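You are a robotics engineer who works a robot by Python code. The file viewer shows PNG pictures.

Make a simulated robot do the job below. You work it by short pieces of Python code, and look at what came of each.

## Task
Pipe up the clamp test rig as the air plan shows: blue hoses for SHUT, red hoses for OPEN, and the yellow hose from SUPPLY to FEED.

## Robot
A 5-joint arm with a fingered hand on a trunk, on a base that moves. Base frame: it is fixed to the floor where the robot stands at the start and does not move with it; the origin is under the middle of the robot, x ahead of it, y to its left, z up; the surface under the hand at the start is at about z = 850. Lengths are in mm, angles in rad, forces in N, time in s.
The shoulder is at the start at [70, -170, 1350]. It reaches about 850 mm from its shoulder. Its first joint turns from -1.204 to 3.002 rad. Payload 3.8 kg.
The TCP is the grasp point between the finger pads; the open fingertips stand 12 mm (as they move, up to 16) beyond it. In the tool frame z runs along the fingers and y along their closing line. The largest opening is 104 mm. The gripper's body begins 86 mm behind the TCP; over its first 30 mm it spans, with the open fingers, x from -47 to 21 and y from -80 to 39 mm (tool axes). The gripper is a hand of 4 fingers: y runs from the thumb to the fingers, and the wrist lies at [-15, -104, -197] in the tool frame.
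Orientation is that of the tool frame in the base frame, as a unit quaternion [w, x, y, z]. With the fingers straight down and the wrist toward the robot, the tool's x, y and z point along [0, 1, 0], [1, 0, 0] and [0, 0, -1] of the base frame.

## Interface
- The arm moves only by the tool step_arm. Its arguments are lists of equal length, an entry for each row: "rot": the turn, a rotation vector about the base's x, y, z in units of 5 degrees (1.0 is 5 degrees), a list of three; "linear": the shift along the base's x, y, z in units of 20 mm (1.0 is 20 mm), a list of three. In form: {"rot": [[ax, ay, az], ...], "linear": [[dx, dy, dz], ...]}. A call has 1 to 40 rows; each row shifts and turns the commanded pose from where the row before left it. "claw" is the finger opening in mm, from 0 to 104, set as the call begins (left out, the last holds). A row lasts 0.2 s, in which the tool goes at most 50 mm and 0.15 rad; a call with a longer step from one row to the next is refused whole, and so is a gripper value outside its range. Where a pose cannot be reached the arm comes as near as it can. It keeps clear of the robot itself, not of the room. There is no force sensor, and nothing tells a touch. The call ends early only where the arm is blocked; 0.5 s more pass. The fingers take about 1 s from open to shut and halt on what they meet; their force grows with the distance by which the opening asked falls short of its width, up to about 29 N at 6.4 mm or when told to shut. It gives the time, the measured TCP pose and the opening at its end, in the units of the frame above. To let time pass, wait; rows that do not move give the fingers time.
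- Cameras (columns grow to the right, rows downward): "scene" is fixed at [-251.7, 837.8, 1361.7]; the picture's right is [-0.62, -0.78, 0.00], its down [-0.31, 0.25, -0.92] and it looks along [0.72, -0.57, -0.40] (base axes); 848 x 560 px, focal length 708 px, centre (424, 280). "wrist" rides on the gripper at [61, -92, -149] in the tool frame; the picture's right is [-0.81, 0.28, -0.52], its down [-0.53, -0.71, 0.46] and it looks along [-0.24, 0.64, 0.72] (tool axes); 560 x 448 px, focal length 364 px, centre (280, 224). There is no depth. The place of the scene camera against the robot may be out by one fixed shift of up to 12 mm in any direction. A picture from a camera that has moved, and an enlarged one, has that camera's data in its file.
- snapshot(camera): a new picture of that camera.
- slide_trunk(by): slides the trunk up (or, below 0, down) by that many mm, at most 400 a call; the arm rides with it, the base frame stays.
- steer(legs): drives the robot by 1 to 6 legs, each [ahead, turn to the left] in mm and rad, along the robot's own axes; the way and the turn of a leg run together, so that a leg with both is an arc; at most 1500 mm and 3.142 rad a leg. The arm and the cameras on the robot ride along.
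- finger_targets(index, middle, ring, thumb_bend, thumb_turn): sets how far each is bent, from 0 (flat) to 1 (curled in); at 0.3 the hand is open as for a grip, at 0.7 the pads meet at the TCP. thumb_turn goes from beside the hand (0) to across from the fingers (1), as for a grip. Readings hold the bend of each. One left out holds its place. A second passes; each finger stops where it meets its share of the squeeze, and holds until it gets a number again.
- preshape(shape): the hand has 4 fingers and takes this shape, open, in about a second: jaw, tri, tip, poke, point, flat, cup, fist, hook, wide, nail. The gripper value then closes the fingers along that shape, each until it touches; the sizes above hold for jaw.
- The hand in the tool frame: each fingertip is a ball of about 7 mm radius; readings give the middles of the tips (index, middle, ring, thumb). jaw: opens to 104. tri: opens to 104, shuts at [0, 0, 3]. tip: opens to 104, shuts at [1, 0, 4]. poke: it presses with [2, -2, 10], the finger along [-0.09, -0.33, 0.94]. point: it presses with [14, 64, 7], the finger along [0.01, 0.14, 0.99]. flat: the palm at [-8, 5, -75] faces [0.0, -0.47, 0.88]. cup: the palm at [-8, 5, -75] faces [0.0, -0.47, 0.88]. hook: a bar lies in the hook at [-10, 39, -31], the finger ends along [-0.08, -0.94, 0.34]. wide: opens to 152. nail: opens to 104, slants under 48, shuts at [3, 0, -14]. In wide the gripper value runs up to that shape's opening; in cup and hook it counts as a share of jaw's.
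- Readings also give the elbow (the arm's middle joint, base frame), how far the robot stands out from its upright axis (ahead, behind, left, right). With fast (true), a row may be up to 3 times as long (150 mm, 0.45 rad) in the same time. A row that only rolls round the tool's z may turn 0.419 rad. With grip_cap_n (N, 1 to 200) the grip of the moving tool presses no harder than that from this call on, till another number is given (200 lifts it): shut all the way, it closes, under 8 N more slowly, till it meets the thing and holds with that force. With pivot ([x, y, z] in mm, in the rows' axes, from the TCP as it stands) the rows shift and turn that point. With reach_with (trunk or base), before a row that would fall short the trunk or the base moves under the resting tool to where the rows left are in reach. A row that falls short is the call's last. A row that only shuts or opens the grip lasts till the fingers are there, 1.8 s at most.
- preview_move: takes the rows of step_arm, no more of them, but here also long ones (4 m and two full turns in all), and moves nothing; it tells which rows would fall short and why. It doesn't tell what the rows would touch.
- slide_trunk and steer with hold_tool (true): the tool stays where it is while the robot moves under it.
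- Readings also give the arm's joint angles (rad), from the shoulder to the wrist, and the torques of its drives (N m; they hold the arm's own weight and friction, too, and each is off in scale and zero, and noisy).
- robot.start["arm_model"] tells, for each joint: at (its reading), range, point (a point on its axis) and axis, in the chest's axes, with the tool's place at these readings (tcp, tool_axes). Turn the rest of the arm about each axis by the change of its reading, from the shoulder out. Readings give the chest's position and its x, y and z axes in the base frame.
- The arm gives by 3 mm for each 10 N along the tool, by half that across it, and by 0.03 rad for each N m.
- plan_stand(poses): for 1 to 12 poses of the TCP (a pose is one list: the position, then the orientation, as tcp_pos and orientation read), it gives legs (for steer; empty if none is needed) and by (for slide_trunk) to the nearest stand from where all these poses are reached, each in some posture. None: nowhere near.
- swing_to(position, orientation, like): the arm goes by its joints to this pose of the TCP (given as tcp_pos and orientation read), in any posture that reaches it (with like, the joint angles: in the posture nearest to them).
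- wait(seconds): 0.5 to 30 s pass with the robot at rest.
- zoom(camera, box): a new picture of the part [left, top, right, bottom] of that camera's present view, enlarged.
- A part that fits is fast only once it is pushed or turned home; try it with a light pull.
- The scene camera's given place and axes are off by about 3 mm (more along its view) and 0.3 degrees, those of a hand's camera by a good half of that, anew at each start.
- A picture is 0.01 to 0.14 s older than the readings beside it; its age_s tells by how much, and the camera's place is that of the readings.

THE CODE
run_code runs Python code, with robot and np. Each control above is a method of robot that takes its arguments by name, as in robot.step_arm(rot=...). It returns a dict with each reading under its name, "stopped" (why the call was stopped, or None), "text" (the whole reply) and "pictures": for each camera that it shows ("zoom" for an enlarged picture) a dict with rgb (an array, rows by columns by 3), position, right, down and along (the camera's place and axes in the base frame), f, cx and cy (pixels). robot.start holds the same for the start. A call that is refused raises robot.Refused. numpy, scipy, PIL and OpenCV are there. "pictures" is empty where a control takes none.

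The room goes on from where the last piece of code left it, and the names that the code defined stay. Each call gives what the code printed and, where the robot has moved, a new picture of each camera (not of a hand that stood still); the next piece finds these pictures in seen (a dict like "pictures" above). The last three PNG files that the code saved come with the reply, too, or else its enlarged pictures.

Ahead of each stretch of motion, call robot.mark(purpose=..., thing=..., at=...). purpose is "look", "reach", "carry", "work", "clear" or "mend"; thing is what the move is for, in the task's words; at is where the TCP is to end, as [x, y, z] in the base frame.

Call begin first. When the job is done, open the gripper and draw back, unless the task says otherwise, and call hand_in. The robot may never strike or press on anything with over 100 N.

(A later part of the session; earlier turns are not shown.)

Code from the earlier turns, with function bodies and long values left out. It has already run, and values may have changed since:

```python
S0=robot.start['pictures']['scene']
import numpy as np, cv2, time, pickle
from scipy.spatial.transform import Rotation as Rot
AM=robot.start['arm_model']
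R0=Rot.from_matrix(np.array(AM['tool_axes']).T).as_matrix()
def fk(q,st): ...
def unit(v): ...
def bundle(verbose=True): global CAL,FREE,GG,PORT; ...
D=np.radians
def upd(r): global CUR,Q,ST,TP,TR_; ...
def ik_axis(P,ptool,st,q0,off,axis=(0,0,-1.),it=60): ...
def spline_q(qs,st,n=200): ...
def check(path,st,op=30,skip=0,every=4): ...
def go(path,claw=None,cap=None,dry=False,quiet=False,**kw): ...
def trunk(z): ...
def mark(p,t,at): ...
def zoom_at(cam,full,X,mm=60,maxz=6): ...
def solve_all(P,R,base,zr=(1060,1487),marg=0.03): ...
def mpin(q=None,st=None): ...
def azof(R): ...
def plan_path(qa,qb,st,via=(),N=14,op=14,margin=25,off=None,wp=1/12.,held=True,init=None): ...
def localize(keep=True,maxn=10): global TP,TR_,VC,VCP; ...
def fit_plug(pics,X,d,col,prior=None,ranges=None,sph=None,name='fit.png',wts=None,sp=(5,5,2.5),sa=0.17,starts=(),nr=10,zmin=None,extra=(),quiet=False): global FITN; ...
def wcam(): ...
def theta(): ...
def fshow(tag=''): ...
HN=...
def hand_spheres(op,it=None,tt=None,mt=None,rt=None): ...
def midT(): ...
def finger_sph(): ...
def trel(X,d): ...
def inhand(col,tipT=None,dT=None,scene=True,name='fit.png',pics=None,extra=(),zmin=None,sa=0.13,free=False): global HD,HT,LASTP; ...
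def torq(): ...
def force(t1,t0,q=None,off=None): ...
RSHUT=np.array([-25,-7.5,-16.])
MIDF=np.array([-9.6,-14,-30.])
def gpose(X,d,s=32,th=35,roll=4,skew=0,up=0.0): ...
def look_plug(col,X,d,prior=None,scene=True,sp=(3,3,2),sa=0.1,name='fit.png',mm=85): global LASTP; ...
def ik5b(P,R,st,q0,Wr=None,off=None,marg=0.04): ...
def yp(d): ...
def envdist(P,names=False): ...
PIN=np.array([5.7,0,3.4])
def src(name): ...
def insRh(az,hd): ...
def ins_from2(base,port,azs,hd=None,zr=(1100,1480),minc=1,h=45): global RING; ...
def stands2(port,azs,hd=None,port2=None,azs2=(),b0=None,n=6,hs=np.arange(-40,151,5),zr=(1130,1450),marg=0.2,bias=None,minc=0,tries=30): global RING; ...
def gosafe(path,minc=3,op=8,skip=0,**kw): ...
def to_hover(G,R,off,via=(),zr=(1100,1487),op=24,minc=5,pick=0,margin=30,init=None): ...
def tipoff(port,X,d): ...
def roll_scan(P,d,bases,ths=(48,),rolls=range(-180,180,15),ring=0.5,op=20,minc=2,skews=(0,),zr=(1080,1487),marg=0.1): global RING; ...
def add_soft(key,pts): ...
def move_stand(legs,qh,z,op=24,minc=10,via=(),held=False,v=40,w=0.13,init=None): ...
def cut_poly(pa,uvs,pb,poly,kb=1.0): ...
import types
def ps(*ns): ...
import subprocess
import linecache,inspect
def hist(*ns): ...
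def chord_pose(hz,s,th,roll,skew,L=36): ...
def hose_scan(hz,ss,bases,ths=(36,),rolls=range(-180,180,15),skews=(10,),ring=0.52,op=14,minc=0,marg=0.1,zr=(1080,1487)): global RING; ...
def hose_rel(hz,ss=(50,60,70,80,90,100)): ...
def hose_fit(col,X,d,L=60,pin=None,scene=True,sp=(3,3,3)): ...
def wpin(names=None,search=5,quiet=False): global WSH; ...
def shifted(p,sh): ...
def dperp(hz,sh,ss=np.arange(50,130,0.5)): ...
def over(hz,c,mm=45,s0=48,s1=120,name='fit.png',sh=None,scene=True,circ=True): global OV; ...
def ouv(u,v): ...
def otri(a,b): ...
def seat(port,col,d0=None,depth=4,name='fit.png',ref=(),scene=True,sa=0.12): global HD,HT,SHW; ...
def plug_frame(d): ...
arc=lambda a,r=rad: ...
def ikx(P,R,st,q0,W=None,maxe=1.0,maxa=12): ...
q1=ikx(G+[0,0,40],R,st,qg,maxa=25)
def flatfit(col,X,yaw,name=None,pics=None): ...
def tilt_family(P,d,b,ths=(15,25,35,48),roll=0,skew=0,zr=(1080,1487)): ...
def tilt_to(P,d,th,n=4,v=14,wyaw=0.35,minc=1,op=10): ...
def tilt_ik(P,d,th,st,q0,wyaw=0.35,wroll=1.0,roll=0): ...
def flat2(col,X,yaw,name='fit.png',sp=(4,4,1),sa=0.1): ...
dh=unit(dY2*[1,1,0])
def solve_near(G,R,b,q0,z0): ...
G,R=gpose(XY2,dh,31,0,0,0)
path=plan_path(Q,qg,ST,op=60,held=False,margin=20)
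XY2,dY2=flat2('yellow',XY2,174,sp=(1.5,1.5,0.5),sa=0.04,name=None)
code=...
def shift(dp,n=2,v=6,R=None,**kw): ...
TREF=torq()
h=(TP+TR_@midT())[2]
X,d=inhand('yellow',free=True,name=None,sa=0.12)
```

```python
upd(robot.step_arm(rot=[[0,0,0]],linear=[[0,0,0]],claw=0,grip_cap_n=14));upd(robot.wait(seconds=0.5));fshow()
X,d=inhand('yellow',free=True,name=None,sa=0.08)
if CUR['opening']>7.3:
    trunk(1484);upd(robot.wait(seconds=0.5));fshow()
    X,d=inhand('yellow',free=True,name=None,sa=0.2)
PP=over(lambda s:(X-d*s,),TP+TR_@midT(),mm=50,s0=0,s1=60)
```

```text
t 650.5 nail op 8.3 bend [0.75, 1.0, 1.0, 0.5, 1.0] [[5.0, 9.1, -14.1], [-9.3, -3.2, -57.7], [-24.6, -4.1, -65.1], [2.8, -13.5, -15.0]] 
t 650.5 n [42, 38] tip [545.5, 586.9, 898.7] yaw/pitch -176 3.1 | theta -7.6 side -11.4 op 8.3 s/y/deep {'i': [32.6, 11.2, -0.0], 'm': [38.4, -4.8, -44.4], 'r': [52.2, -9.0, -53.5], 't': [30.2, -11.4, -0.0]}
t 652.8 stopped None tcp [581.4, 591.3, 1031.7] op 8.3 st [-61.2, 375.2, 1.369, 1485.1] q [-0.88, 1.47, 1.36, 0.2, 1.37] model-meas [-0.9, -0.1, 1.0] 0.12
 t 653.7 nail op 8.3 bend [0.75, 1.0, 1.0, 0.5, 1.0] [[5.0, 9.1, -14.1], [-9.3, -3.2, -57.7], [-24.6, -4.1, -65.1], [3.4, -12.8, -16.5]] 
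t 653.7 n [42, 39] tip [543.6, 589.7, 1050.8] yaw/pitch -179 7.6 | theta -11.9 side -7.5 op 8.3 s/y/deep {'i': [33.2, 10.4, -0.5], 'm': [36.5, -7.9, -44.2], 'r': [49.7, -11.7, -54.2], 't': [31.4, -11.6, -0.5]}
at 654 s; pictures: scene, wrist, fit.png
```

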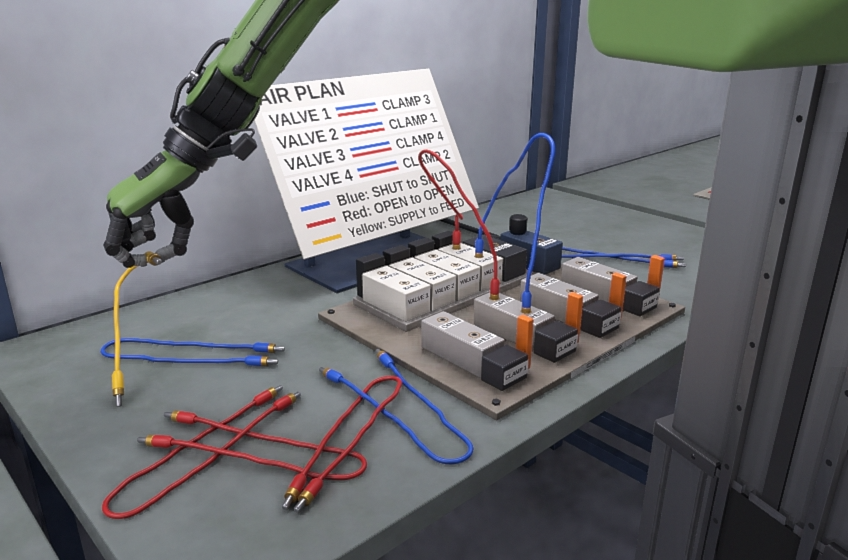

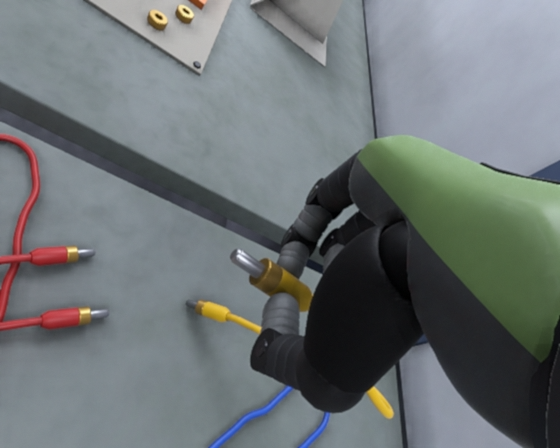

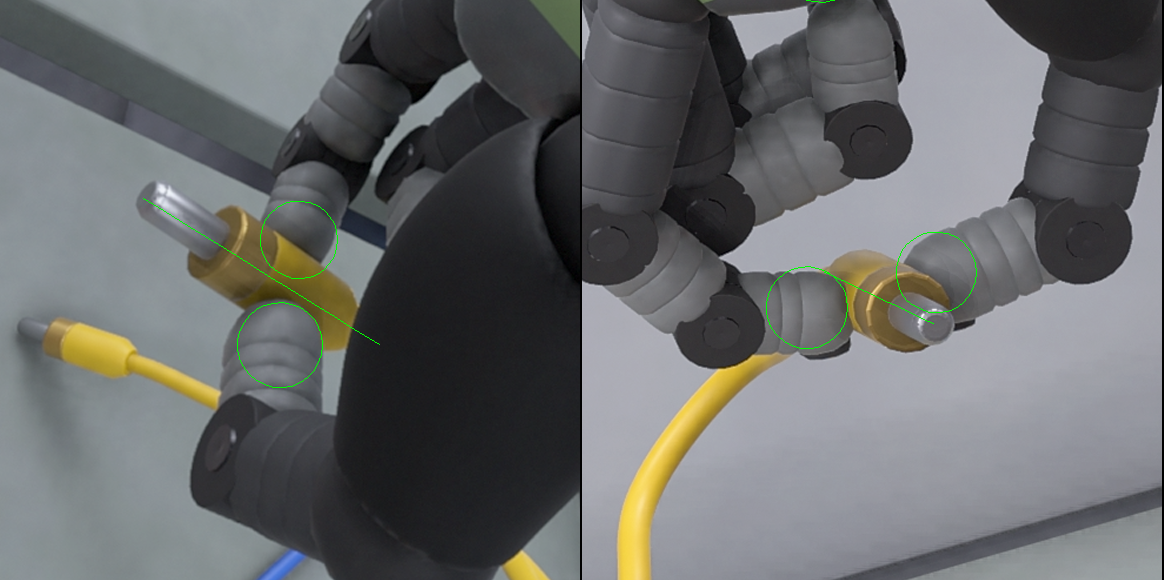

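```python
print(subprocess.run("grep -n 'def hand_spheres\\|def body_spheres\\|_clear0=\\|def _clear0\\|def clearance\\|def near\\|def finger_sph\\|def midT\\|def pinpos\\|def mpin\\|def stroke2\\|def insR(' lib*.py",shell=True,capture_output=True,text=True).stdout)
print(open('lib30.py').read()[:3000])
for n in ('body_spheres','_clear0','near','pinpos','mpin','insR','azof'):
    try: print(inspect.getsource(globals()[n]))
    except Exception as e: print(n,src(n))
```

```text
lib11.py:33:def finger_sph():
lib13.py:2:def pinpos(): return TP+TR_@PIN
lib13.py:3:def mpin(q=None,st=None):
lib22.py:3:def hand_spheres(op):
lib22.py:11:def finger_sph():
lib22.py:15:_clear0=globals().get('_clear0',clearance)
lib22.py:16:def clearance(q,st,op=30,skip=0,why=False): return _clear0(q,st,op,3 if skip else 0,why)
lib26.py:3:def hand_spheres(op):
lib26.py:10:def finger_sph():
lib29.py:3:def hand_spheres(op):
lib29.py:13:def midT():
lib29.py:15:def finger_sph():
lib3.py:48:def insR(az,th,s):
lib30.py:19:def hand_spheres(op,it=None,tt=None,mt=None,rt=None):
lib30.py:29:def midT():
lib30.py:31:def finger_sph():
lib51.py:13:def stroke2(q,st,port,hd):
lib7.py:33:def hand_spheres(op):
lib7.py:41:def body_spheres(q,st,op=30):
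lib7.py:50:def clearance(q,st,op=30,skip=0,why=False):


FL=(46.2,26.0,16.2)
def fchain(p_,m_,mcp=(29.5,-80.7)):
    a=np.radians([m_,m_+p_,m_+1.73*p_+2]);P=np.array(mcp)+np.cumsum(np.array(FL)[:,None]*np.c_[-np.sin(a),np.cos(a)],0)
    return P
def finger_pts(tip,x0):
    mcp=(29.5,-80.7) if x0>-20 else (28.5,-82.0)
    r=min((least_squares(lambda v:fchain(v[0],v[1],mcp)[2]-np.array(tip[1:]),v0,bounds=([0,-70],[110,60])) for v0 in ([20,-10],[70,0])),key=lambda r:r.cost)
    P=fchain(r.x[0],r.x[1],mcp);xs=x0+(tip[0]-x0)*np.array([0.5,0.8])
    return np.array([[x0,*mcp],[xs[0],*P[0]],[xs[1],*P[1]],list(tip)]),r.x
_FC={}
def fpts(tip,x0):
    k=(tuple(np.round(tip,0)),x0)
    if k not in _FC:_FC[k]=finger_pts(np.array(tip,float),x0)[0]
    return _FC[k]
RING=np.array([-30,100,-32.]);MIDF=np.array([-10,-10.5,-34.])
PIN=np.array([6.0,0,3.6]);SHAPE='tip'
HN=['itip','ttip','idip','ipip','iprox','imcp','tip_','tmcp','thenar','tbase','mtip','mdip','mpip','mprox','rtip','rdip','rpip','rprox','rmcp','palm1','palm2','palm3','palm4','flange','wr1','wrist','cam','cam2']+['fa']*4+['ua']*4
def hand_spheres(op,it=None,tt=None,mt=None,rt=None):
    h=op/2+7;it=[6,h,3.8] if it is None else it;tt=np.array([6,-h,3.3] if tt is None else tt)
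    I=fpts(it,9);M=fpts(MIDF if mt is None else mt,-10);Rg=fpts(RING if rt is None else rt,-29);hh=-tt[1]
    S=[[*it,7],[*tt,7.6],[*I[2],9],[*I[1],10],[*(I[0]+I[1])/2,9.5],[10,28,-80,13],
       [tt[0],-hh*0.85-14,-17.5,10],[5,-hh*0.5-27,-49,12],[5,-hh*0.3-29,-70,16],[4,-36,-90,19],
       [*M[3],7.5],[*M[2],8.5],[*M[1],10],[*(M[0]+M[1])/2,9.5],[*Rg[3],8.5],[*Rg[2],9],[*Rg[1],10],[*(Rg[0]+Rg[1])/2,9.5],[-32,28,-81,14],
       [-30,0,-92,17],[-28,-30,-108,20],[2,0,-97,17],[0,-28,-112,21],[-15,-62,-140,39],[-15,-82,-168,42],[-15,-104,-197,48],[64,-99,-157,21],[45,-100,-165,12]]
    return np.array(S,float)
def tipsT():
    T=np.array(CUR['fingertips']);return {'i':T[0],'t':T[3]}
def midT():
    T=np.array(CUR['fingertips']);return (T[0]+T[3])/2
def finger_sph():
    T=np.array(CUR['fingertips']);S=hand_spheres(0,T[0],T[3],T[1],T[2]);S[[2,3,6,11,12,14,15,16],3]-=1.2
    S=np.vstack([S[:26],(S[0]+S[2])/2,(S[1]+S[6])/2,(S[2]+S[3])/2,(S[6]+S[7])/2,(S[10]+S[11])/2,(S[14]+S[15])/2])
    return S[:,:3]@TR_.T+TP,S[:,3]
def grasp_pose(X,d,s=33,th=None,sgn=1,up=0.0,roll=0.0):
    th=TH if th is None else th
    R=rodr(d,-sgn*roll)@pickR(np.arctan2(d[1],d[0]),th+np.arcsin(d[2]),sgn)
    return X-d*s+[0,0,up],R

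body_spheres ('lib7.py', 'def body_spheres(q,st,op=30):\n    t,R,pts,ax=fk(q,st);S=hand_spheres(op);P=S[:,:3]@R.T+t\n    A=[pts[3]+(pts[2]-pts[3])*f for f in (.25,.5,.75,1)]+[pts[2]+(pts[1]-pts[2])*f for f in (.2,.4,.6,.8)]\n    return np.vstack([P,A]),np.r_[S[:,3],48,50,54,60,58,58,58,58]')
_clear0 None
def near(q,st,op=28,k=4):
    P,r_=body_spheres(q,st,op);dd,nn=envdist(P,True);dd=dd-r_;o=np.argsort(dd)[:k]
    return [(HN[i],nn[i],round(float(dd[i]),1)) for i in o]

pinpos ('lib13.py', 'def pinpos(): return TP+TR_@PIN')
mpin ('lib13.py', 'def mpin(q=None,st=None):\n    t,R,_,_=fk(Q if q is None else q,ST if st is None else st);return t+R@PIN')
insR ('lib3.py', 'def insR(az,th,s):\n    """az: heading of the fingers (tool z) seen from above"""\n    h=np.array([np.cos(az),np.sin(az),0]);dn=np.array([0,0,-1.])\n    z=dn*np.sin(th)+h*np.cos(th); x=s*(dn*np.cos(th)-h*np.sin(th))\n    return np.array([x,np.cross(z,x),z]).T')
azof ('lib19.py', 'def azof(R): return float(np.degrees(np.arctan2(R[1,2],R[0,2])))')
at 654 s; pictures: none, as the robot has not moved
```

```python
code='''
_hs_f=globals().get('_hs_f',hand_spheres);PINF=np.array([5.7,0,3.4]);PINN=np.array([3.5,-1.0,-14.5])
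def hand_spheres(op,it=None,tt=None,mt=None,rt=None):
    if MODE!='nail': return _hs_f(op,it,tt,mt,rt)
    S=_hs_f(10,None,None,MIDF,np.array([-25,-6,-14.]));h=op/2+7;a=h-1 if it is None else it[1];b=-h-1 if tt is None else tt[1]
    S[0]=[3,a,-14,7.5];S[1]=[3,b,-15,8];S[2]=[4,a+16,-13.5,8.5];S[3]=[6,a*0.8+39,-31,10];S[4]=[8,a*0.4+34,-55,9.5]
    S[6]=[3,b-22,-27,10];S[7]=[5,b*0.5-31,-55,12]
    S[10]=[-9,-3,-52,7.5];S[11]=[-9,-4,-35,8.5];S[12]=[-10,21,-33,10];S[13]=[-10,25,-57,9.5]
    S[14]=[-25,-6,-58,7.5];S[15]=[-26,-7,-39,8.5];S[16]=[-27,19,-35,10];S[17]=[-29,24,-58,9.5]
    return S
def mode(m):
    global MODE,PIN
    MODE=m;PIN=(PINN if m=='nail' else PINF).copy()
def hand_env(G,R,op=9,k=1,skip=2):
    S=hand_spheres(op)[skip:];W=G-R@PIN+S[:,:3]@R.T;d,n=envdist(W,True);d=d-S[:,3];i=d.argmin();return round(float(d[i])),HN[i+skip],n[i]
def hdof(th,side=0): return np.array([np.cos(D(th))*np.cos(D(side)),np.sin(D(side)),np.sin(D(th))*np.cos(D(side))])
'''
open('lib67.py','w').write(code);exec(code);mode('nail')
USE_SOFT=False
for port,azs in (('FEED',(0,30,45,60,75,90,105,120)),('SUP',(30,60,90,120)),('V3O',(-120,-105,-90,-80,-70)),('V3S',(-120,-105,-90,-80,-70)),('V2O',(-105,-90,-75,-60)),('V1O',(-90,-60,-30))):
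    for th in (0,10,20,27):
        print(port,th,[(az,)+hand_env(PORT[port]+[0,0,20],insRh(az,hdof(th,-5)))[:2] for az in azs])
USE_SOFT=True
```

```text
FEED 0 [(0, -38, 'cam'), (30, -7, 'cam'), (45, 2, 'flange'), (60, 3, 'imcp'), (75, -15, 'tbase'), (90, -24, 'palm4'), (105, -18, 'palm4'), (120, -45, 'wrist')]
FEED 10 [(0, -28, 'cam'), (30, 9, 'ipip'), (45, 10, 'tip_'), (60, 4, 'tbase'), (75, -13, 'tbase'), (90, -14, 'tbase'), (105, -7, 'palm4'), (120, -43, 'wrist')]
FEED 20 [(0, -5, 'ipip'), (30, 9, 'ipip'), (45, 12, 'tip_'), (60, 8, 'tbase'), (75, -1, 'tbase'), (90, -1, 'tbase'), (105, 3, 'cam'), (120, -26, 'wrist')]
FEED 27 [(0, -5, 'ipip'), (30, 9, 'ipip'), (45, 13, 'idip'), (60, 13, 'idip'), (75, 7, 'tbase'), (90, 8, 'tbase'), (105, 6, 'cam'), (120, -21, 'cam')]
SUP 0 [(30, -4, 'cam'), (60, -4, 'cam'), (90, -4, 'cam'), (120, -13, 'tip_')]
SUP 10 [(30, 12, 'tip_'), (60, 10, 'tip_'), (90, -3, 'tip_'), (120, -13, 'tip_')]
SUP 20 [(30, 13, 'idip'), (60, 12, 'tip_'), (90, -3, 'tip_'), (120, -12, 'tip_')]
SUP 27 [(30, 13, 'idip'), (60, 13, 'idip'), (90, -4, 'tip_'), (120, -12, 'tip_')]
V3O 0 [(-120, -18, 'flange'), (-105, -11, 'imcp'), (-90, -12, 'cam'), (-80, -9, 'imcp'), (-70, -8, 'cam')]
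V3O 10 [(-120, 0, 'idip'), (-105, -1, 'idip'), (-90, -4, 'cam'), (-80, -1, 'idip'), (-70, -10, 'cam')]
V3O 20 [(-120, 0, 'idip'), (-105, -1, 'idip'), (-90, -1, 'idip'), (-80, -1, 'idip'), (-70, -1, 'idip')]
V3O 27 [(-120, 0, 'idip'), (-105, -1, 'idip'), (-90, -1, 'idip'), (-80, -1, 'idip'), (-70, -1, 'idip')]
V3S 0 [(-120, -8, 'cam'), (-105, -8, 'cam'), (-90, -13, 'cam'), (-80, -38, 'cam'), (-70, -20, 'cam')]
V3S 10 [(-120, 9, 'thenar'), (-105, 9, 'thenar'), (-90, -15, 'cam'), (-80, -28, 'cam'), (-70, -27, 'cam')]
V3S 20 [(-120, 12, 'tip_'), (-105, 12, 'tip_'), (-90, -1, 'cam'), (-80, -2, 'cam'), (-70, -2, 'cam')]
V3S 27 [(-120, 13, 'idip'), (-105, 13, 'idip'), (-90, 13, 'idip'), (-80, 13, 'idip'), (-70, 13, 'idip')]
V2O 0 [(-105, -11, 'imcp'), (-90, -11, 'imcp'), (-75, -8, 'cam'), (-60, -23, 'cam')]
V2O 10 [(-105, -1, 'idip'), (-90, -1, 'idip'), (-75, -1, 'idip'), (-60, -28, 'cam')]
V2O 20 [(-105, -1, 'idip'), (-90, -1, 'idip'), (-75, -1, 'idip'), (-60, -2, 'cam')]
V2O 27 [(-105, -1, 'idip'), (-90, -1, 'idip'), (-75, -1, 'idip'), (-60, -1, 'idip')]
V1O 0 [(-90, -2, 'ipip'), (-60, -8, 'cam'), (-30, -23, 'cam')]
V1O 10 [(-90, -1, 'idip'), (-60, -1, 'idip'), (-30, -26, 'cam')]
V1O 20 [(-90, -1, 'idip'), (-60, -1, 'idip'), (-30, -2, 'cam')]
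V1O 27 [(-90, -1, 'idip'), (-60, -1, 'idip'), (-30, 4, 'idip')]
at 654 s; pictures: none, as the robot has not moved
```

```python
mark('mend','yellow hose plug, to grip it at a better tilt',[581,591,845])
m=TP+TR_@midT();trunk(ST[3]-(m[2]-860))
upd(robot.step_arm(rot=[[0,0,0]],linear=[[0,0,0]],claw=24,grip_cap_n=5));upd(robot.wait(seconds=0.5));fshow()
XY2,dY2=flat2('yellow',(545,590),180,sp=(2.5,2.5,0.5),sa=0.1)
dh=unit(dY2*[1,1,0])
for th in (22,25,28):
    G,R=gpose(XY2,dh,35,th,0,0);G[2]=857.8;print(th,hand_env(G,R,24),[(q.round(2),round(z)) for q,z in solve_all(G-R@PIN,R,ST,(1060,1487),0.1)])
```

```text
t 656.4 stopped None tcp [580.8, 591.4, 846.5] op 7.5 st [-61.4, 375.1, 1.369, 1297.0] q [-0.88, 1.48, 1.36, 0.2, 1.37] model-meas [0.2, 0.8, -0.8] 0.09
 t 658.3 nail op 24.4 bend [0.71, 0.93, 0.95, 0.5, 1.0] [[2.0, 19.8, -13.2], [-8.4, -3.6, -47.8], [-25.0, -7.4, -55.7], [1.5, -19.7, -14.8]] 
fit n [39, 57] err 0.11 tip [543.9, 598.7, 857.6] yaw 164.2 pitch -1.3
  theta -2.3 side 8.5 {'i': [31.7, 21.7, 0.5], 'm': [44.1, -0.1, 35.5], 'r': [60.7, -1.4, 44.1], 't': [38.0, -17.3, 2.1]} op 24.4
22 (-2, 'idip', 'table') [(array([-0.88,  1.53,  1.11,  0.72,  1.83]), 1241)]
25 (-2, 'idip', 'table') [(array([-0.87,  1.54,  1.08,  0.79,  1.87]), 1230)]
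28 (-2, 'idip', 'table') [(array([-0.86,  1.54,  1.04,  0.86,  1.9 ]), 1218)]
at 658 s; pictures: scene, wrist, fit.png
```

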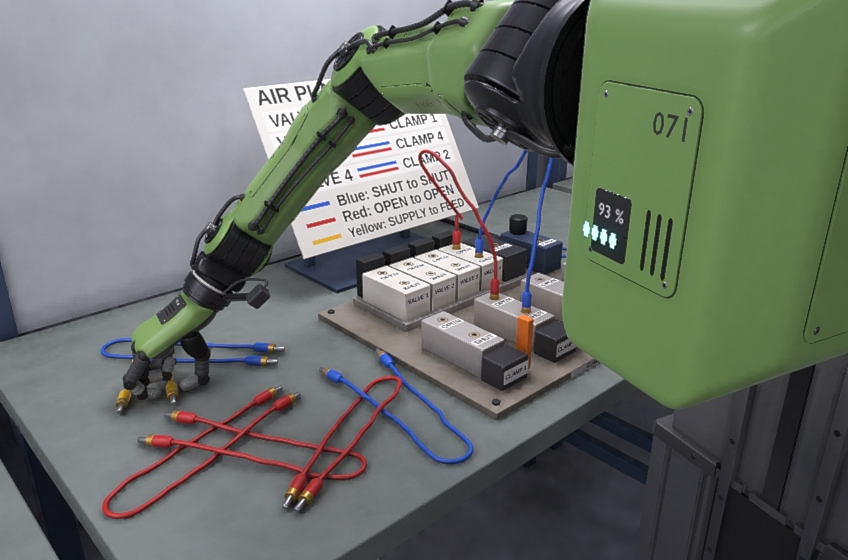

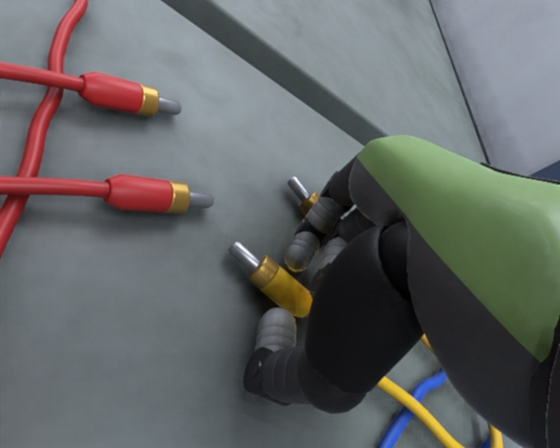

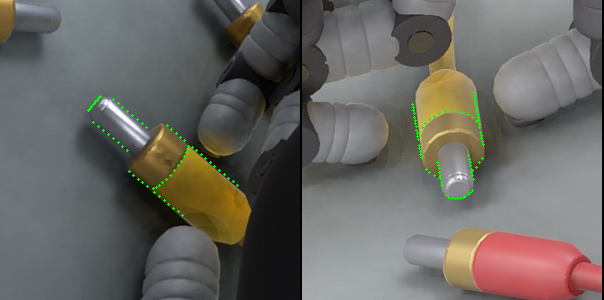

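```python
G,R=gpose(XY2,dh,36,26,0,0);G[2]=857.8
qg,zg=solve_all(G-R@PIN,R,ST,(1060,1487),0.1)[0]
mark('reach','yellow hose plug',G)
t0,R0,_,_=fk(Q,ST);q1=ikx(mpin()+[0,0,10],R0,ST,Q,maxa=12)
path=spline_q([Q,q1,(q1+qg)/2,qg],ST);print([mpin(q).round().tolist() for q in path[::30]])
gosafe(path,minc=-3,op=24,v=20,w=0.1);trunk(zg+7);upd(robot.wait(seconds=0.5))
XY2,dY2=flat2('yellow',XY2,164,sp=(1.5,1.5,0.5),sa=0.05,name=None);print(TP+TR_@midT())
PP=over(lambda s:(XY2-dY2*s,),G,mm=55,s0=0,s1=60)
```

```text
Traceback (most recent call last):
  File "code394", line 4, in <module>
    t0,R0,_,_=fk(Q,ST);q1=ikx(mpin()+[0,0,10],R0,ST,Q,maxa=12)
                          ~~~^^^^^^^^^^^^^^^^^^^^^^^^^^^^^^^^^
RuntimeError: ikx [580. 587. 869.] e 0.1 turn [-21.8 -26.3 -17. ]: not moved
at 658 s; pictures: none, as the robot has not moved
```

```python
qs=[Q];P0_=mpin();P1_=mpin(qg)
for u in np.linspace(0,1,7)[1:-1]:
    q0=Q+(qg-Q)*u;P=P0_+(P1_-P0_)*np.array([u,u,u*u]);q,e,er=ik5b(P,fk(q0,ST)[1],ST,q0,None,PIN);qs.append(q);print(P.round(),mpin(q0).round(),round(e,2),er.round(1),yp(fk(q,ST)[1][:,1]))
path=spline_q(qs+[qg],ST);W_=np.array([mpin(q) for q in path]);print(W_[:,2].min(),np.abs((W_-P0_)@np.cross(dh,[0,0,1]))[W_[:,2]<872].max())
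```

```text
[581. 586. 861.] [581. 588. 867.] 0.03 [-0.7  1.4  0.9] (163, 3)
[581. 586. 867.] [582. 589. 877.] 0.04 [-0.7  2.1  1.3] (161, 7)
[581. 586. 876.] [582. 589. 888.] 0.03 [-0.4  2.1  1.4] (160, 12)
[581. 585. 890.] [582. 588. 900.] 0.02 [-0.1  1.6  1.1] (159, 17)
[581. 585. 907.] [582. 587. 913.] 0.01 [0.  0.9 0.6] (157, 23)
859.2029770429103 1.1273522584938842
at 658 s; pictures: none, as the robot has not moved
```

```python
Rg=fk(qg,ST)[1];print(yp(Rg[:,0]),yp(Rg[:,1]),yp(Rg[:,2]),yp(TR_[:,0]),yp(TR_[:,1]))
assert abs(Rg[:,1]@dh)<0.1
gosafe(path,minc=-3,op=24,v=20,w=0.1);trunk(zg+7);upd(robot.wait(seconds=0.5))
XY2,dY2=flat2('yellow',XY2,164,sp=(1.5,1.5,0.5),sa=0.05,name=None);print(TP+TR_@midT())
PP=over(lambda s:(XY2-dY2*s,),G,mm=55,s0=0,s1=60)
```

```text
(-114, 0) (156, 28) (155, -62) (173, -4) (83, 2)
Traceback (most recent call last):
  File "code396", line 2, in <module>
    assert abs(Rg[:,1]@dh)<0.1
           ^^^^^^^^^^^^^^^^^^^
AssertionError
at 658 s; pictures: none, as the robot has not moved
```

```python
print(src('fkc')[1]);print(src('fk')[1])
print(subprocess.run("grep -n -E '(^|;| )(R0|t0|T0)=' lib*.py | grep -v '    ' | cut -c1-300",shell=True,capture_output=True,text=True).stdout)
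```

```text
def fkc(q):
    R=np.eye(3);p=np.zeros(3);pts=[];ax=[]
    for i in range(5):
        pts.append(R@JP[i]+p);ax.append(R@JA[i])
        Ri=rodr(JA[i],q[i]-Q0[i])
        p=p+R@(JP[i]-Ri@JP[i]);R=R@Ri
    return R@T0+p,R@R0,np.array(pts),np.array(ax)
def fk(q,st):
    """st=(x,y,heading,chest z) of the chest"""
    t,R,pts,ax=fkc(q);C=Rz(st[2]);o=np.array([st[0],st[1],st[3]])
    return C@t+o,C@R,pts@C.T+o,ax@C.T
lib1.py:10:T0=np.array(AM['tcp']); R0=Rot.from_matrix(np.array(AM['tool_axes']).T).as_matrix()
at 658 s; pictures: none, as the robot has not moved
```

```python
R0=Rot.from_matrix(np.array(AM['tool_axes']).T).as_matrix();print(np.abs(fk(Q,ST)[1]-TR_).max(),fk(Q,ST)[0]-TP)
import dis,copy
def _gn(co):
    s={i.argval for i in dis.get_instructions(co) if i.opname=='LOAD_GLOBAL'}
    for c in co.co_consts:
        if hasattr(c,'co_code'): s|=_gn(c)
    return s
used=set().union(*[_gn(v.__code__) for v in list(globals().values()) if isinstance(v,types.FunctionType) and v.__globals__ is globals()])
MUT={'CUR','ST','Q','TP','TR_','HT','HD','PIN','RING','MT','MD','SHW','SHS','WSH','OV','TREF','FITN','LASTP','SOFT','USE_SOFT','BOX','BOXN','RIGR','WF','SF','MODE','FLOG','INST','ARCH','_FC','VC','VCP','robot','np'}
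CONST={k:globals()[k] for k in used if k in globals() and k not in MUT and not isinstance(globals()[k],types.ModuleType)}
print(sorted(k for k,v in CONST.items() if not callable(v)))
def guard():
    bad=[k for k,v in CONST.items() if globals().get(k) is not v and not(callable(v) and callable(globals().get(k)))]
    if bad:
        for k in bad: globals()[k]=CONST[k]
        raise RuntimeError('globals overwritten, restored: '+str(bad))
_go0=globals().get('_go0',go)
def go(*a,**k): guard();return _go0(*a,**k)
qs=[Q];P0_=mpin();P1_=mpin(qg)
for u in np.linspace(0,1,7)[1:-1]:
    q0=Q+(qg-Q)*u;P=P0_+(P1_-P0_)*np.array([u,u,u*u]);qs.append(ikx(P,fk(q0,ST)[1],ST,q0))
path=spline_q(qs+[qg],ST);Rg=fk(qg,ST)[1];print(P0_,P1_,yp(Rg[:,0]),yp(Rg[:,1]));assert abs(Rg[:,1]@dh)<0.1
gosafe(path,minc=-3,op=24,v=20,w=0.1);trunk(zg+7);upd(robot.wait(seconds=0.5))
XY2,dY2=flat2('yellow',XY2,164,sp=(1.5,1.5,0.5),sa=0.05,name=None);print(TP+TR_@midT())
PP=over(lambda s:(XY2-dY2*s,),G,mm=55,s0=0,s1=60)
```

```text
0.0016378278523511702 [ 0.22  0.43 -0.8 ]
['A7', 'CAL', 'FL', 'FREE', 'GG', 'HN', 'JA', 'JI', 'JP', 'KEYS0', 'KN', 'KNOWN', 'LEGS', 'LF', 'LU', 'MIDF', 'ND', 'NV', 'OBS', 'PINF', 'PINN', 'PN', 'PORT', 'PRD', 'PROF', 'PS', 'Q0', 'QR', 'R0', 'RFLAT', 'RSHUT', 'S0', 'SG0', 'SGN', 'SGU', 'SGV', 'SH', 'T0', 'TH', 'UA', 'W0', 'WC', 'ZT', '_P0', '_R0', '_a', '_b', '_q1', '_q4', '_u', '_v0', 'aF', 'aU', 'cc', 'el', 'f1', 'xs', 'ys']
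[576.35 590.95 859.37] [578.57 588.94 929.93] (164, 26) (74, 0)
path: min clear (0.1, 'ttip', 'table') at 0.0 self 256 z 845.0 915.0 len 71.0
t 660.3 stopped None tcp [575.4, 590.2, 916.4] op 24.4 st [-61.1, 375.4, 1.369, 1297.2] q [-0.86, 1.54, 1.06, 0.83, 1.88] model-meas [0.2, 0.1, -0.1] 0.03
   joints allow a turn about the tool's z of : [0.0, 0.0]
   rows 8 end err [-0.1, -0.1, 0.2] [0.08, 0.13, 0.22]
t 661.6 stopped None tcp [575.2, 590.8, 850.8] op 24.4 st [-60.7, 374.4, 1.369, 1231.1] q [-0.86, 1.54, 1.06, 0.83, 1.88] model-meas [1.0, -1.2, 0.4] 0.11
fit n [17, 45] err 0.13 tip [544.6, 597.9, 857.4] yaw 164.2 pitch -3.5
  theta 29.7 side 0.1 {'i': [36.3, 21.2, 3.4], 'm': [62.5, -2.2, 28.3], 'r': [80.8, -5.9, 26.9], 't': [37.6, -18.3, 4.5]} op 24.4
[580.24 589.33 863.64]
at 663 s; pictures: scene, wrist, fit.png
```

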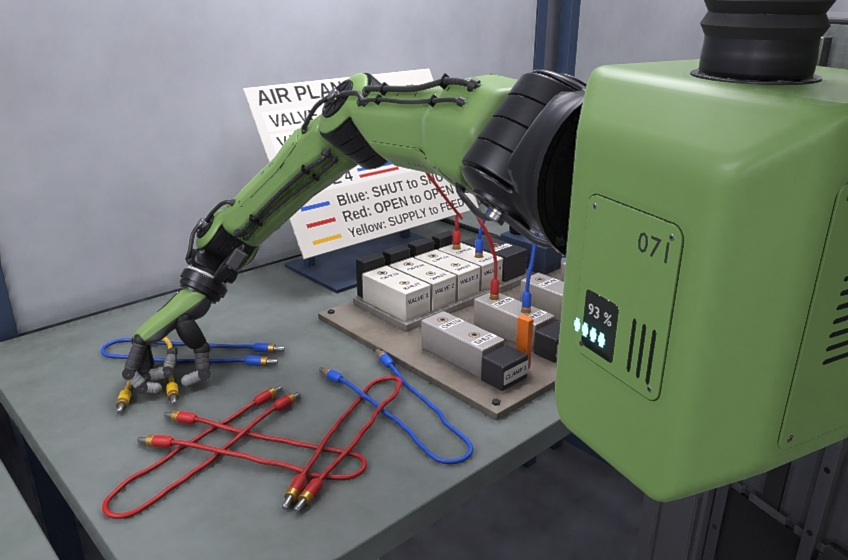

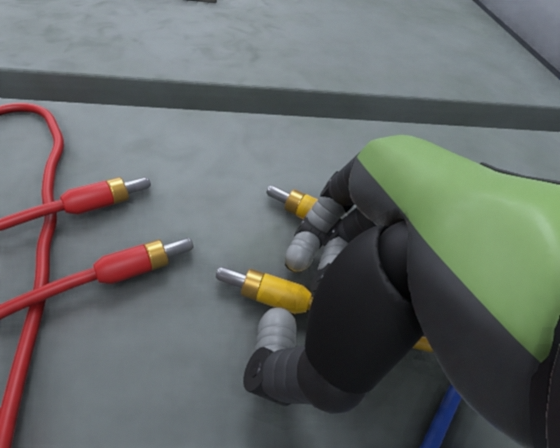

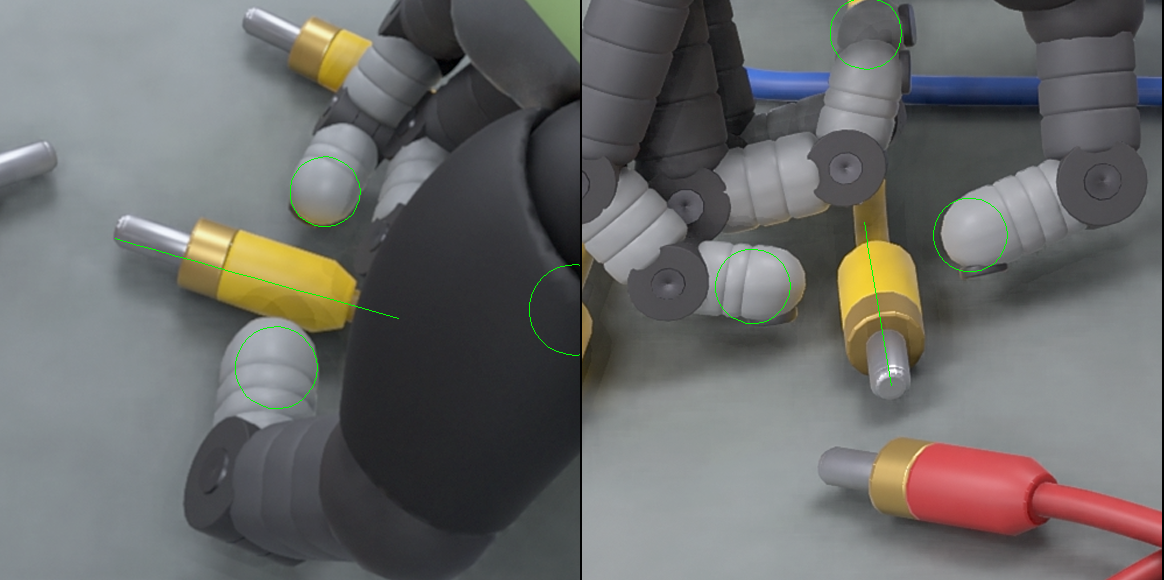

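```python
for k in ('cc','el','f1'): CONST.pop(k,None)
def shut(cap): 
    upd(robot.step_arm(rot=[[0,0,0]],linear=[[0,0,0]],claw=0,grip_cap_n=cap));upd(robot.wait(seconds=0.5));fshow('shut %g'%cap)
TREF=torq();shift(dh*1.5+[0,0,-6.3],v=4);print(force(torq(),TREF)[0],(TP+TR_@midT()).round(1))
shut(5);assert CUR['opening']>8.5
mark('carry','yellow hose to FEED',PORT['FEED']+[0,0,60])
HT=TR_.T@(XY2-TP);HD=TR_.T@dY2
trunk(ST[3]+30);shut(12)
X,d=inhand('yellow',free=True,name=None,sa=0.1)
PP=over(lambda s:(X-d*s,),TP+TR_@midT(),mm=45,s0=0,s1=60)
```

```text
[ 0.5 -1.3  2.2] [579.1 590.4 858.4]
shut 5 t 665.0 nail op 11.0 bend [0.74, 0.95, 0.97, 0.5, 1.0] [[3.2, 11.1, -14.5], [-8.8, -3.5, -50.0], [-24.9, -7.0, -57.8], [2.8, -13.1, -15.7]] 
t 666.0 stopped None tcp [574.6, 589.5, 872.9] op 9.0 st [-60.4, 375.0, 1.369, 1262.3] q [-0.87, 1.52, 1.08, 0.78, 1.87] model-meas [0.4, -0.1, 0.7] 0.18
shut 12 t 667.2 nail op 8.2 bend [0.74, 1.0, 1.0, 0.5, 1.0] [[3.8, 10.0, -11.9], [-8.8, -2.3, -57.0], [-24.4, -4.8, -65.2], [1.8, -13.6, -15.3]] 
t 667.2 n [20, 53] tip [535.6, 597.5, 892.3] yaw/pitch 165 3.5 | theta 21.9 side -1.9 op 8.2 s/y/deep {'i': [42.0, 12.3, 3.1], 'm': [70.1, -4.6, -32.5], 'r': [87.6, -7.9, -34.0], 't': [44.4, -11.5, 3.1]}
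at 667 s; pictures: scene, wrist, fit.png
```

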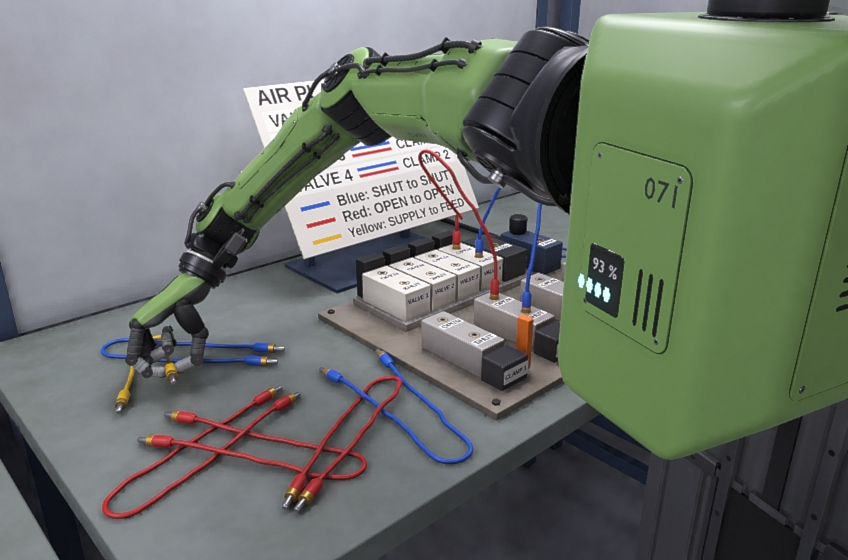

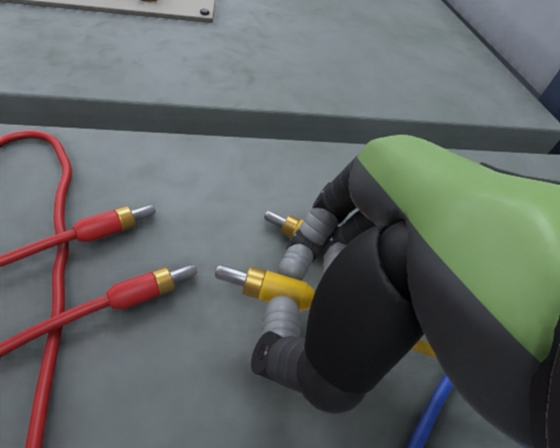

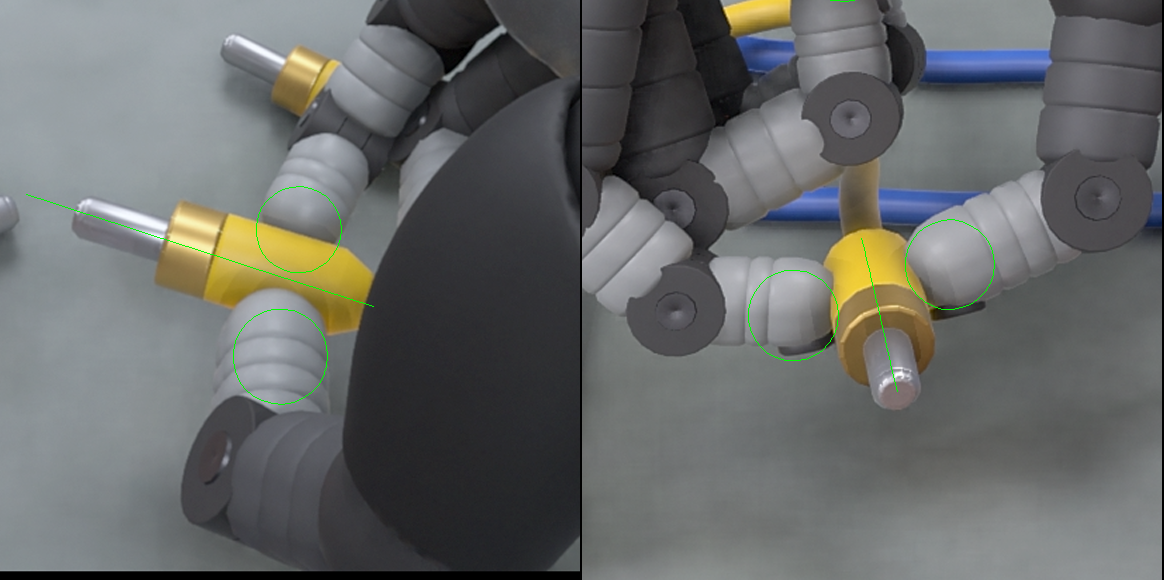

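```python
code='''
def nfit(col,s0=35,name='fit.png',scene=True,sa=0.12,pics=None,ss=2.5,zmin=None,extra=()):
    """the plug in the nail pinch"""
    global HT,HD,LASTP
    mid=TP+TR_@midT();d=TR_@HD;X=mid+d*s0;c=mid+d*12
    if pics is None: pics=[p for p in [zoom_at('wrist',wcam(),c,75)]+([zoom_at('scene',S0,c,90)] if scene else []) if p is not None]
    LASTP=pics
    def prior(X,d):
        v=X-mid;s=v@d;v=v-s*d;return list(v/2.0)+[(s-s0)/ss]
    X,d=fit_plug(pics,X,d,col,prior,None,finger_sph(),name,sp=(1.5,1.5,1.5),sa=sa,quiet=True,zmin=zmin,extra=extra)
    HT=TR_.T@(X-TP);HD=TR_.T@d;v=TR_.T@(mid-X);s=-(v@HD);v=v+s*HD;n=unit(np.cross(HD,[0,1,0]));n*=np.sign(n[2])
    print('t',CUR['t'],'n',FITN,'tip',X.round(1).tolist(),yp(d),'theta',round(theta(),1),'side',round(np.degrees(np.arcsin(HD[1])),1),'s',round(s,1),'tips beyond',round(v@n,1),'op',CUR['opening'])
    return X,d
'''
open('lib68.py','w').write(code);exec(code)
X,d=nfit('yellow')
hd=hdof(19,-3)
S=stands2('FEED',(30,45,60,75,90),hd=hd,n=10,zr=(1130,1450),marg=0.2,minc=0,tries=60,hs=np.arange(20,121,5))
```

```text
t 667.2 n [42, 22] tip [543.4, 595.5, 889.7] (164, -1) theta 26.8 side -1.0 s 34.7 tips beyond 4.0 op 8.2
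0 1.27 az 30.0 [-155.72, 216.77, 0.7, 1186.91] [-0.34, 1.43, 0.8, 1.27, -0.04] [[-187.92, -0.67]] (5.7, 'ipip', 'plugV4S') 7 []
1 1.29 az 30.0 [-176.41, 162.13, 0.79, 1216.81] [-0.34, 1.37, 0.8, 1.19, -0.08] [[-245.57, -0.58]] (5.4, 'ipip', 'plugV4S') 8 []
2 1.4 az 30.0 [-201.76, 107.66, 0.79, 1155.21] [-0.29, 1.48, 0.95, 1.03, 0.05] [[-306.25, -0.57]] (5.8, 'ipip', 'plugV4S') 6 []
3 1.48 az 30.0 [-217.11, 49.63, 0.87, 1180.06] [-0.29, 1.43, 0.95, 0.95, 0.02] [[-364.58, -0.49]] (5.5, 'ipip', 'plugV4S') 7 []
4 1.51 az 30.0 [-109.33, 264.06, 0.61, 1212.9] [-0.39, 1.4, 0.85, 1.31, -0.11] [[-121.94, -0.42], [0.0, -0.34]] (5.3, 'ipip', 'plugV4S') 8 []
5 1.55 az 30.0 [-222.41, -8.16, 0.96, 1217.16] [-0.29, 1.36, 0.95, 0.87, -0.03] [[-418.51, -0.39]] (5.0, 'ipip', 'plugV4S') 9 []
6 1.58 az 30.0 [-79.23, 313.39, 0.52, 1188.01] [-0.39, 1.45, 0.85, 1.39, -0.09] [[-64.36, -0.17], [0.0, -0.67]] (5.5, 'ipip', 'plugV4S') 7 []
7 1.66 az 30.0 [-103.49, 207.69, 0.7, 1292.41] [-0.44, 1.25, 0.9, 1.19, -0.24] [[-172.71, -0.09], [0.0, -0.58]] (4.5, 'ipip', 'plugV4S') 11 []
8 1.72 az 30.0 [-143.99, 119.04, 0.87, 1327.27] [-0.39, 1.16, 0.8, 1.13, -0.27] [[-269.67, -0.22], [0.0, -0.27]] (4.5, 'ipip', 'plugV4S') 12 []
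9 1.76 az 30.0 [-134.16, 141.71, 0.7, 1248.44] [-0.39, 1.34, 1.1, 0.98, -0.14] [[-244.95, -0.2], [0.0, -0.47]] (4.5, 'ipip', 'plugV4S') 11 []
at 667 s; pictures: fit.png
```

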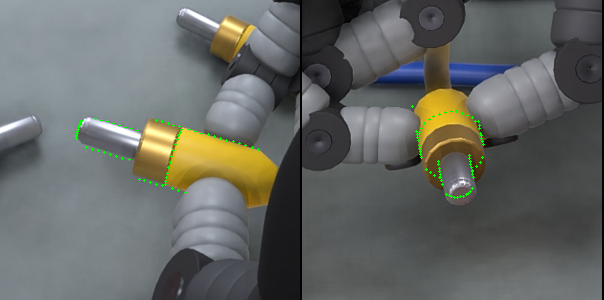

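```python
hd=hdof(21,-3)
S=stands2('SUP',(20,30,45,60),hd=hd,n=10,zr=(1150,1450),marg=0.22,minc=3,tries=80,hs=np.arange(20,121,5))
mode('f');RING=RSHUT
for s_ in S: print(s_[:3].round(2),[(a,round(z),round(o[0][0])) for a,z,q,o in ins_from2(s_[:3],'FEED',(0,15,30,45,60),hdof(32,-5),minc=-2)])
mode('nail')
```

```text
0 1.47 az 20.0 [-203.41, 134.5, 0.7, 1178.81] [-0.32, 1.43, 0.8, 1.1, 0.03] [[-284.78, -0.67]] (15.1, 'tip_', 'SUPb') 7 []
1 1.5 az 20.0 [-220.74, 80.04, 0.79, 1218.4] [-0.32, 1.36, 0.8, 1.02, -0.02] [[-340.19, -0.58]] (15.1, 'ipip', 'FEEDb') 8 []
2 1.67 az 20.0 [-151.09, 182.69, 0.61, 1220.36] [-0.37, 1.37, 0.85, 1.14, -0.06] [[-214.4, -0.47], [0.0, -0.28]] (15.0, 'ipip', 'FEEDb') 9 []
3 1.68 az 20.0 [-122.97, 232.36, 0.52, 1190.57] [-0.37, 1.43, 0.85, 1.22, -0.03] [[-156.69, -0.42], [0.0, -0.43]] (15.1, 'tip_', 'SUPb') 8 []
4 1.72 az 30.0 [-232.53, 11.09, 0.87, 1176.46] [-0.32, 1.43, 0.75, 1.15, 0.03] [[-406.2, -0.48]] (15.1, 'tip_', 'SUPb') 7 []
5 1.78 az 20.0 [-87.6, 279.24, 0.44, 1166.59] [-0.37, 1.48, 0.85, 1.3, -0.01] [[-99.5, -0.14], [0.0, -0.79]] (15.1, 'tip_', 'SUPb') 7 []
6 1.81 az 30.0 [-241.15, -45.48, 0.96, 1216.68] [-0.32, 1.36, 0.75, 1.07, -0.02] [[-460.64, -0.41]] (15.1, 'tip_', 'SUPb') 8 []
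7 1.83 az 20.0 [-172.89, 88.09, 0.7, 1262.29] [-0.37, 1.29, 1.0, 0.91, -0.12] [[-309.49, -0.34], [0.0, -0.33]] (14.7, 'ipip', 'FEEDb') 11 []
8 1.83 az 30.0 [-141.78, 131.97, 0.7, 1240.55] [-0.42, 1.34, 0.8, 1.28, -0.13] [[-256.74, -0.24], [0.0, -0.43]] (15.2, 'tip_', 'SUPb') 9 []
9 1.88 az 20.0 [-274.63, -108.3, 0.96, 1183.1] [-0.27, 1.42, 1.0, 0.65, 0.09] [[-531.79, -0.39]] (14.9, 'ipip', 'FEEDb') 10 []
[-203.41  134.5     0.7 ] [(15, 1197, 19)]
[-220.74   80.04    0.79] [(15, 1214, 19)]
[-151.09  182.69    0.61] [(0, 1308, 9), (15, 1251, 19), (30, 1138, 19)]
[-122.97  232.36    0.52] [(0, 1304, 10), (15, 1243, 19), (30, 1114, 19)]
[-232.53   11.09    0.87] [(15, 1222, 19)]
[-87.6  279.24   0.44] [(0, 1305, 10), (15, 1241, 19), (30, 1106, 19)]
[-241.15  -45.48    0.96] [(15, 1235, 18), (30, 1137, 19)]
[-172.89   88.09    0.7 ] [(15, 1240, 18), (30, 1149, 19)]
[-141.78  131.97    0.7 ] [(0, 1370, 11), (15, 1317, 19), (30, 1244, 19)]
[-274.63 -108.3     0.96] []
at 667 s; pictures: none, as the robot has not moved
```

```python
sY=S[8];stY=sY[:4].copy();qY=sY[4:9].copy()
trunk(1484);X,d=nfit('yellow',name=None,scene=False)
stH=np.r_[stY[:3],ST[3]]
qH,e,a=ik_axis(PORT['SUP']+[-40,0,400],hd,stH,qY,PIN);print(qH.round(2),e,a,round(azof(fk(qH,stH)[1])),mpin(qH,ST).round())
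path=plan_path(Q,qH,ST,op=9,wa=1.5);check(path,ST,9)
for q in path[::28]: t,R_,_,_=fk(q,ST);print((t+R_@PIN).round(),yp(R_@HD),yp(R_[:,2]),q.round(2))
```

```text
t 670.3 stopped None tcp [575.9, 589.6, 1095.0] op 8.2 st [-60.2, 375.0, 1.369, 1483.5] q [-0.87, 1.52, 1.08, 0.79, 1.87] model-meas [-0.5, -0.7, 0.3] 0.1
t 670.3 n [53] tip [546.7, 596.5, 1116.7] (166, 17) theta 8.5 side -2.2 s 34.2 tips beyond -1.8 op 8.2
[-0.44  1.54  0.66  1.79 -0.09] 7.972032167822727e-11 1.4787793334710982e-06 54 [ 610.  607. 1316.]
path: min clear (156.9, 'wrist', 'wall') at 1.0 self 254 z 1095.0 1315.0 len 224.0
[ 578.  587. 1110.] (166, 17) (163, -65) [-0.87  1.52  1.08  0.79  1.87]
[ 583.  590. 1139.] (-175, 9) (143, -67) [-0.74  1.47  0.98  1.01  1.51]
[ 588.  593. 1168.] (-161, -6) (117, -63) [-0.63  1.42  0.89  1.21  1.16]
[ 592.  596. 1197.] (-151, -23) (100, -54) [-0.54  1.4   0.81  1.39  0.84]
[ 596.  599. 1226.] (-144, -41) (93, -43) [-0.47  1.41  0.75  1.54  0.54]
[ 601.  601. 1255.] (-137, -56) (91, -34) [-0.44  1.44  0.72  1.64  0.3 ]
[ 605.  604. 1284.] (-124, -68) (91, -27) [-0.43  1.48  0.69  1.72  0.1 ]
[ 609.  607. 1313.] (-97, -77) (92, -21) [-0.44  1.54  0.66  1.78 -0.07]
at 671 s; pictures: scene, wrist, 1496_zoom.png
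```

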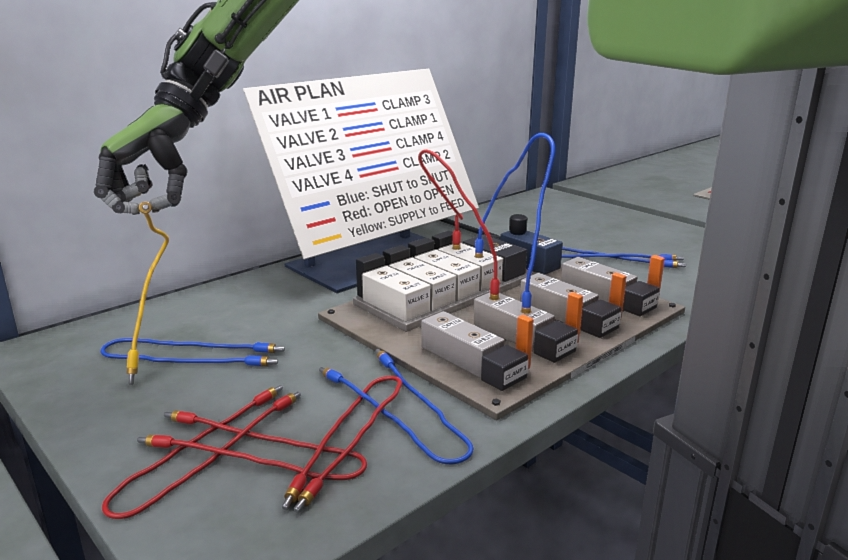

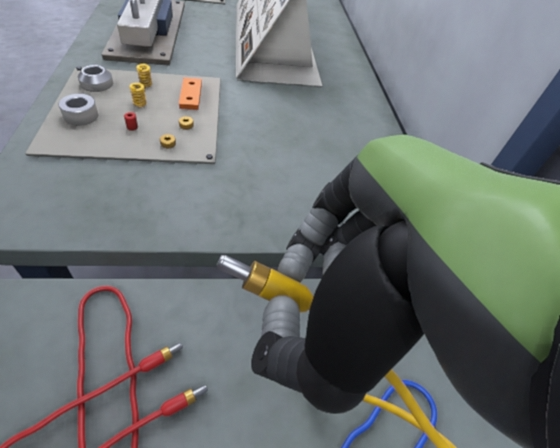

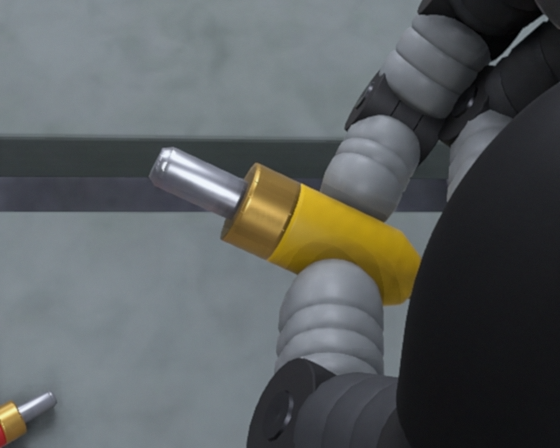

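```python
shut(26);X,d=nfit('yellow',name=None,scene=False)
if CUR['opening']>6.3:
    gosafe(path[:115],minc=20,op=9,v=25,w=0.11);upd(robot.wait(seconds=0.5))
    X,d=nfit('yellow',scene=False,sa=0.2)
```

```text
shut 26 t 674.8 nail op 5.7 bend [0.75, 1.0, 1.0, 0.5, 1.0] [[5.3, 8.4, -12.3], [-9.0, -2.2, -57.8], [-25.3, -5.3, -65.9], [2.6, -13.9, -15.0]] 
t 674.8 n [59] tip [549.3, 595.7, 1125.1] (165, 35) theta -9.8 side -1.4 s 32.4 tips beyond -3.8 op 5.7
at 675 s; pictures: scene, wrist, 1500_zoom.png
```

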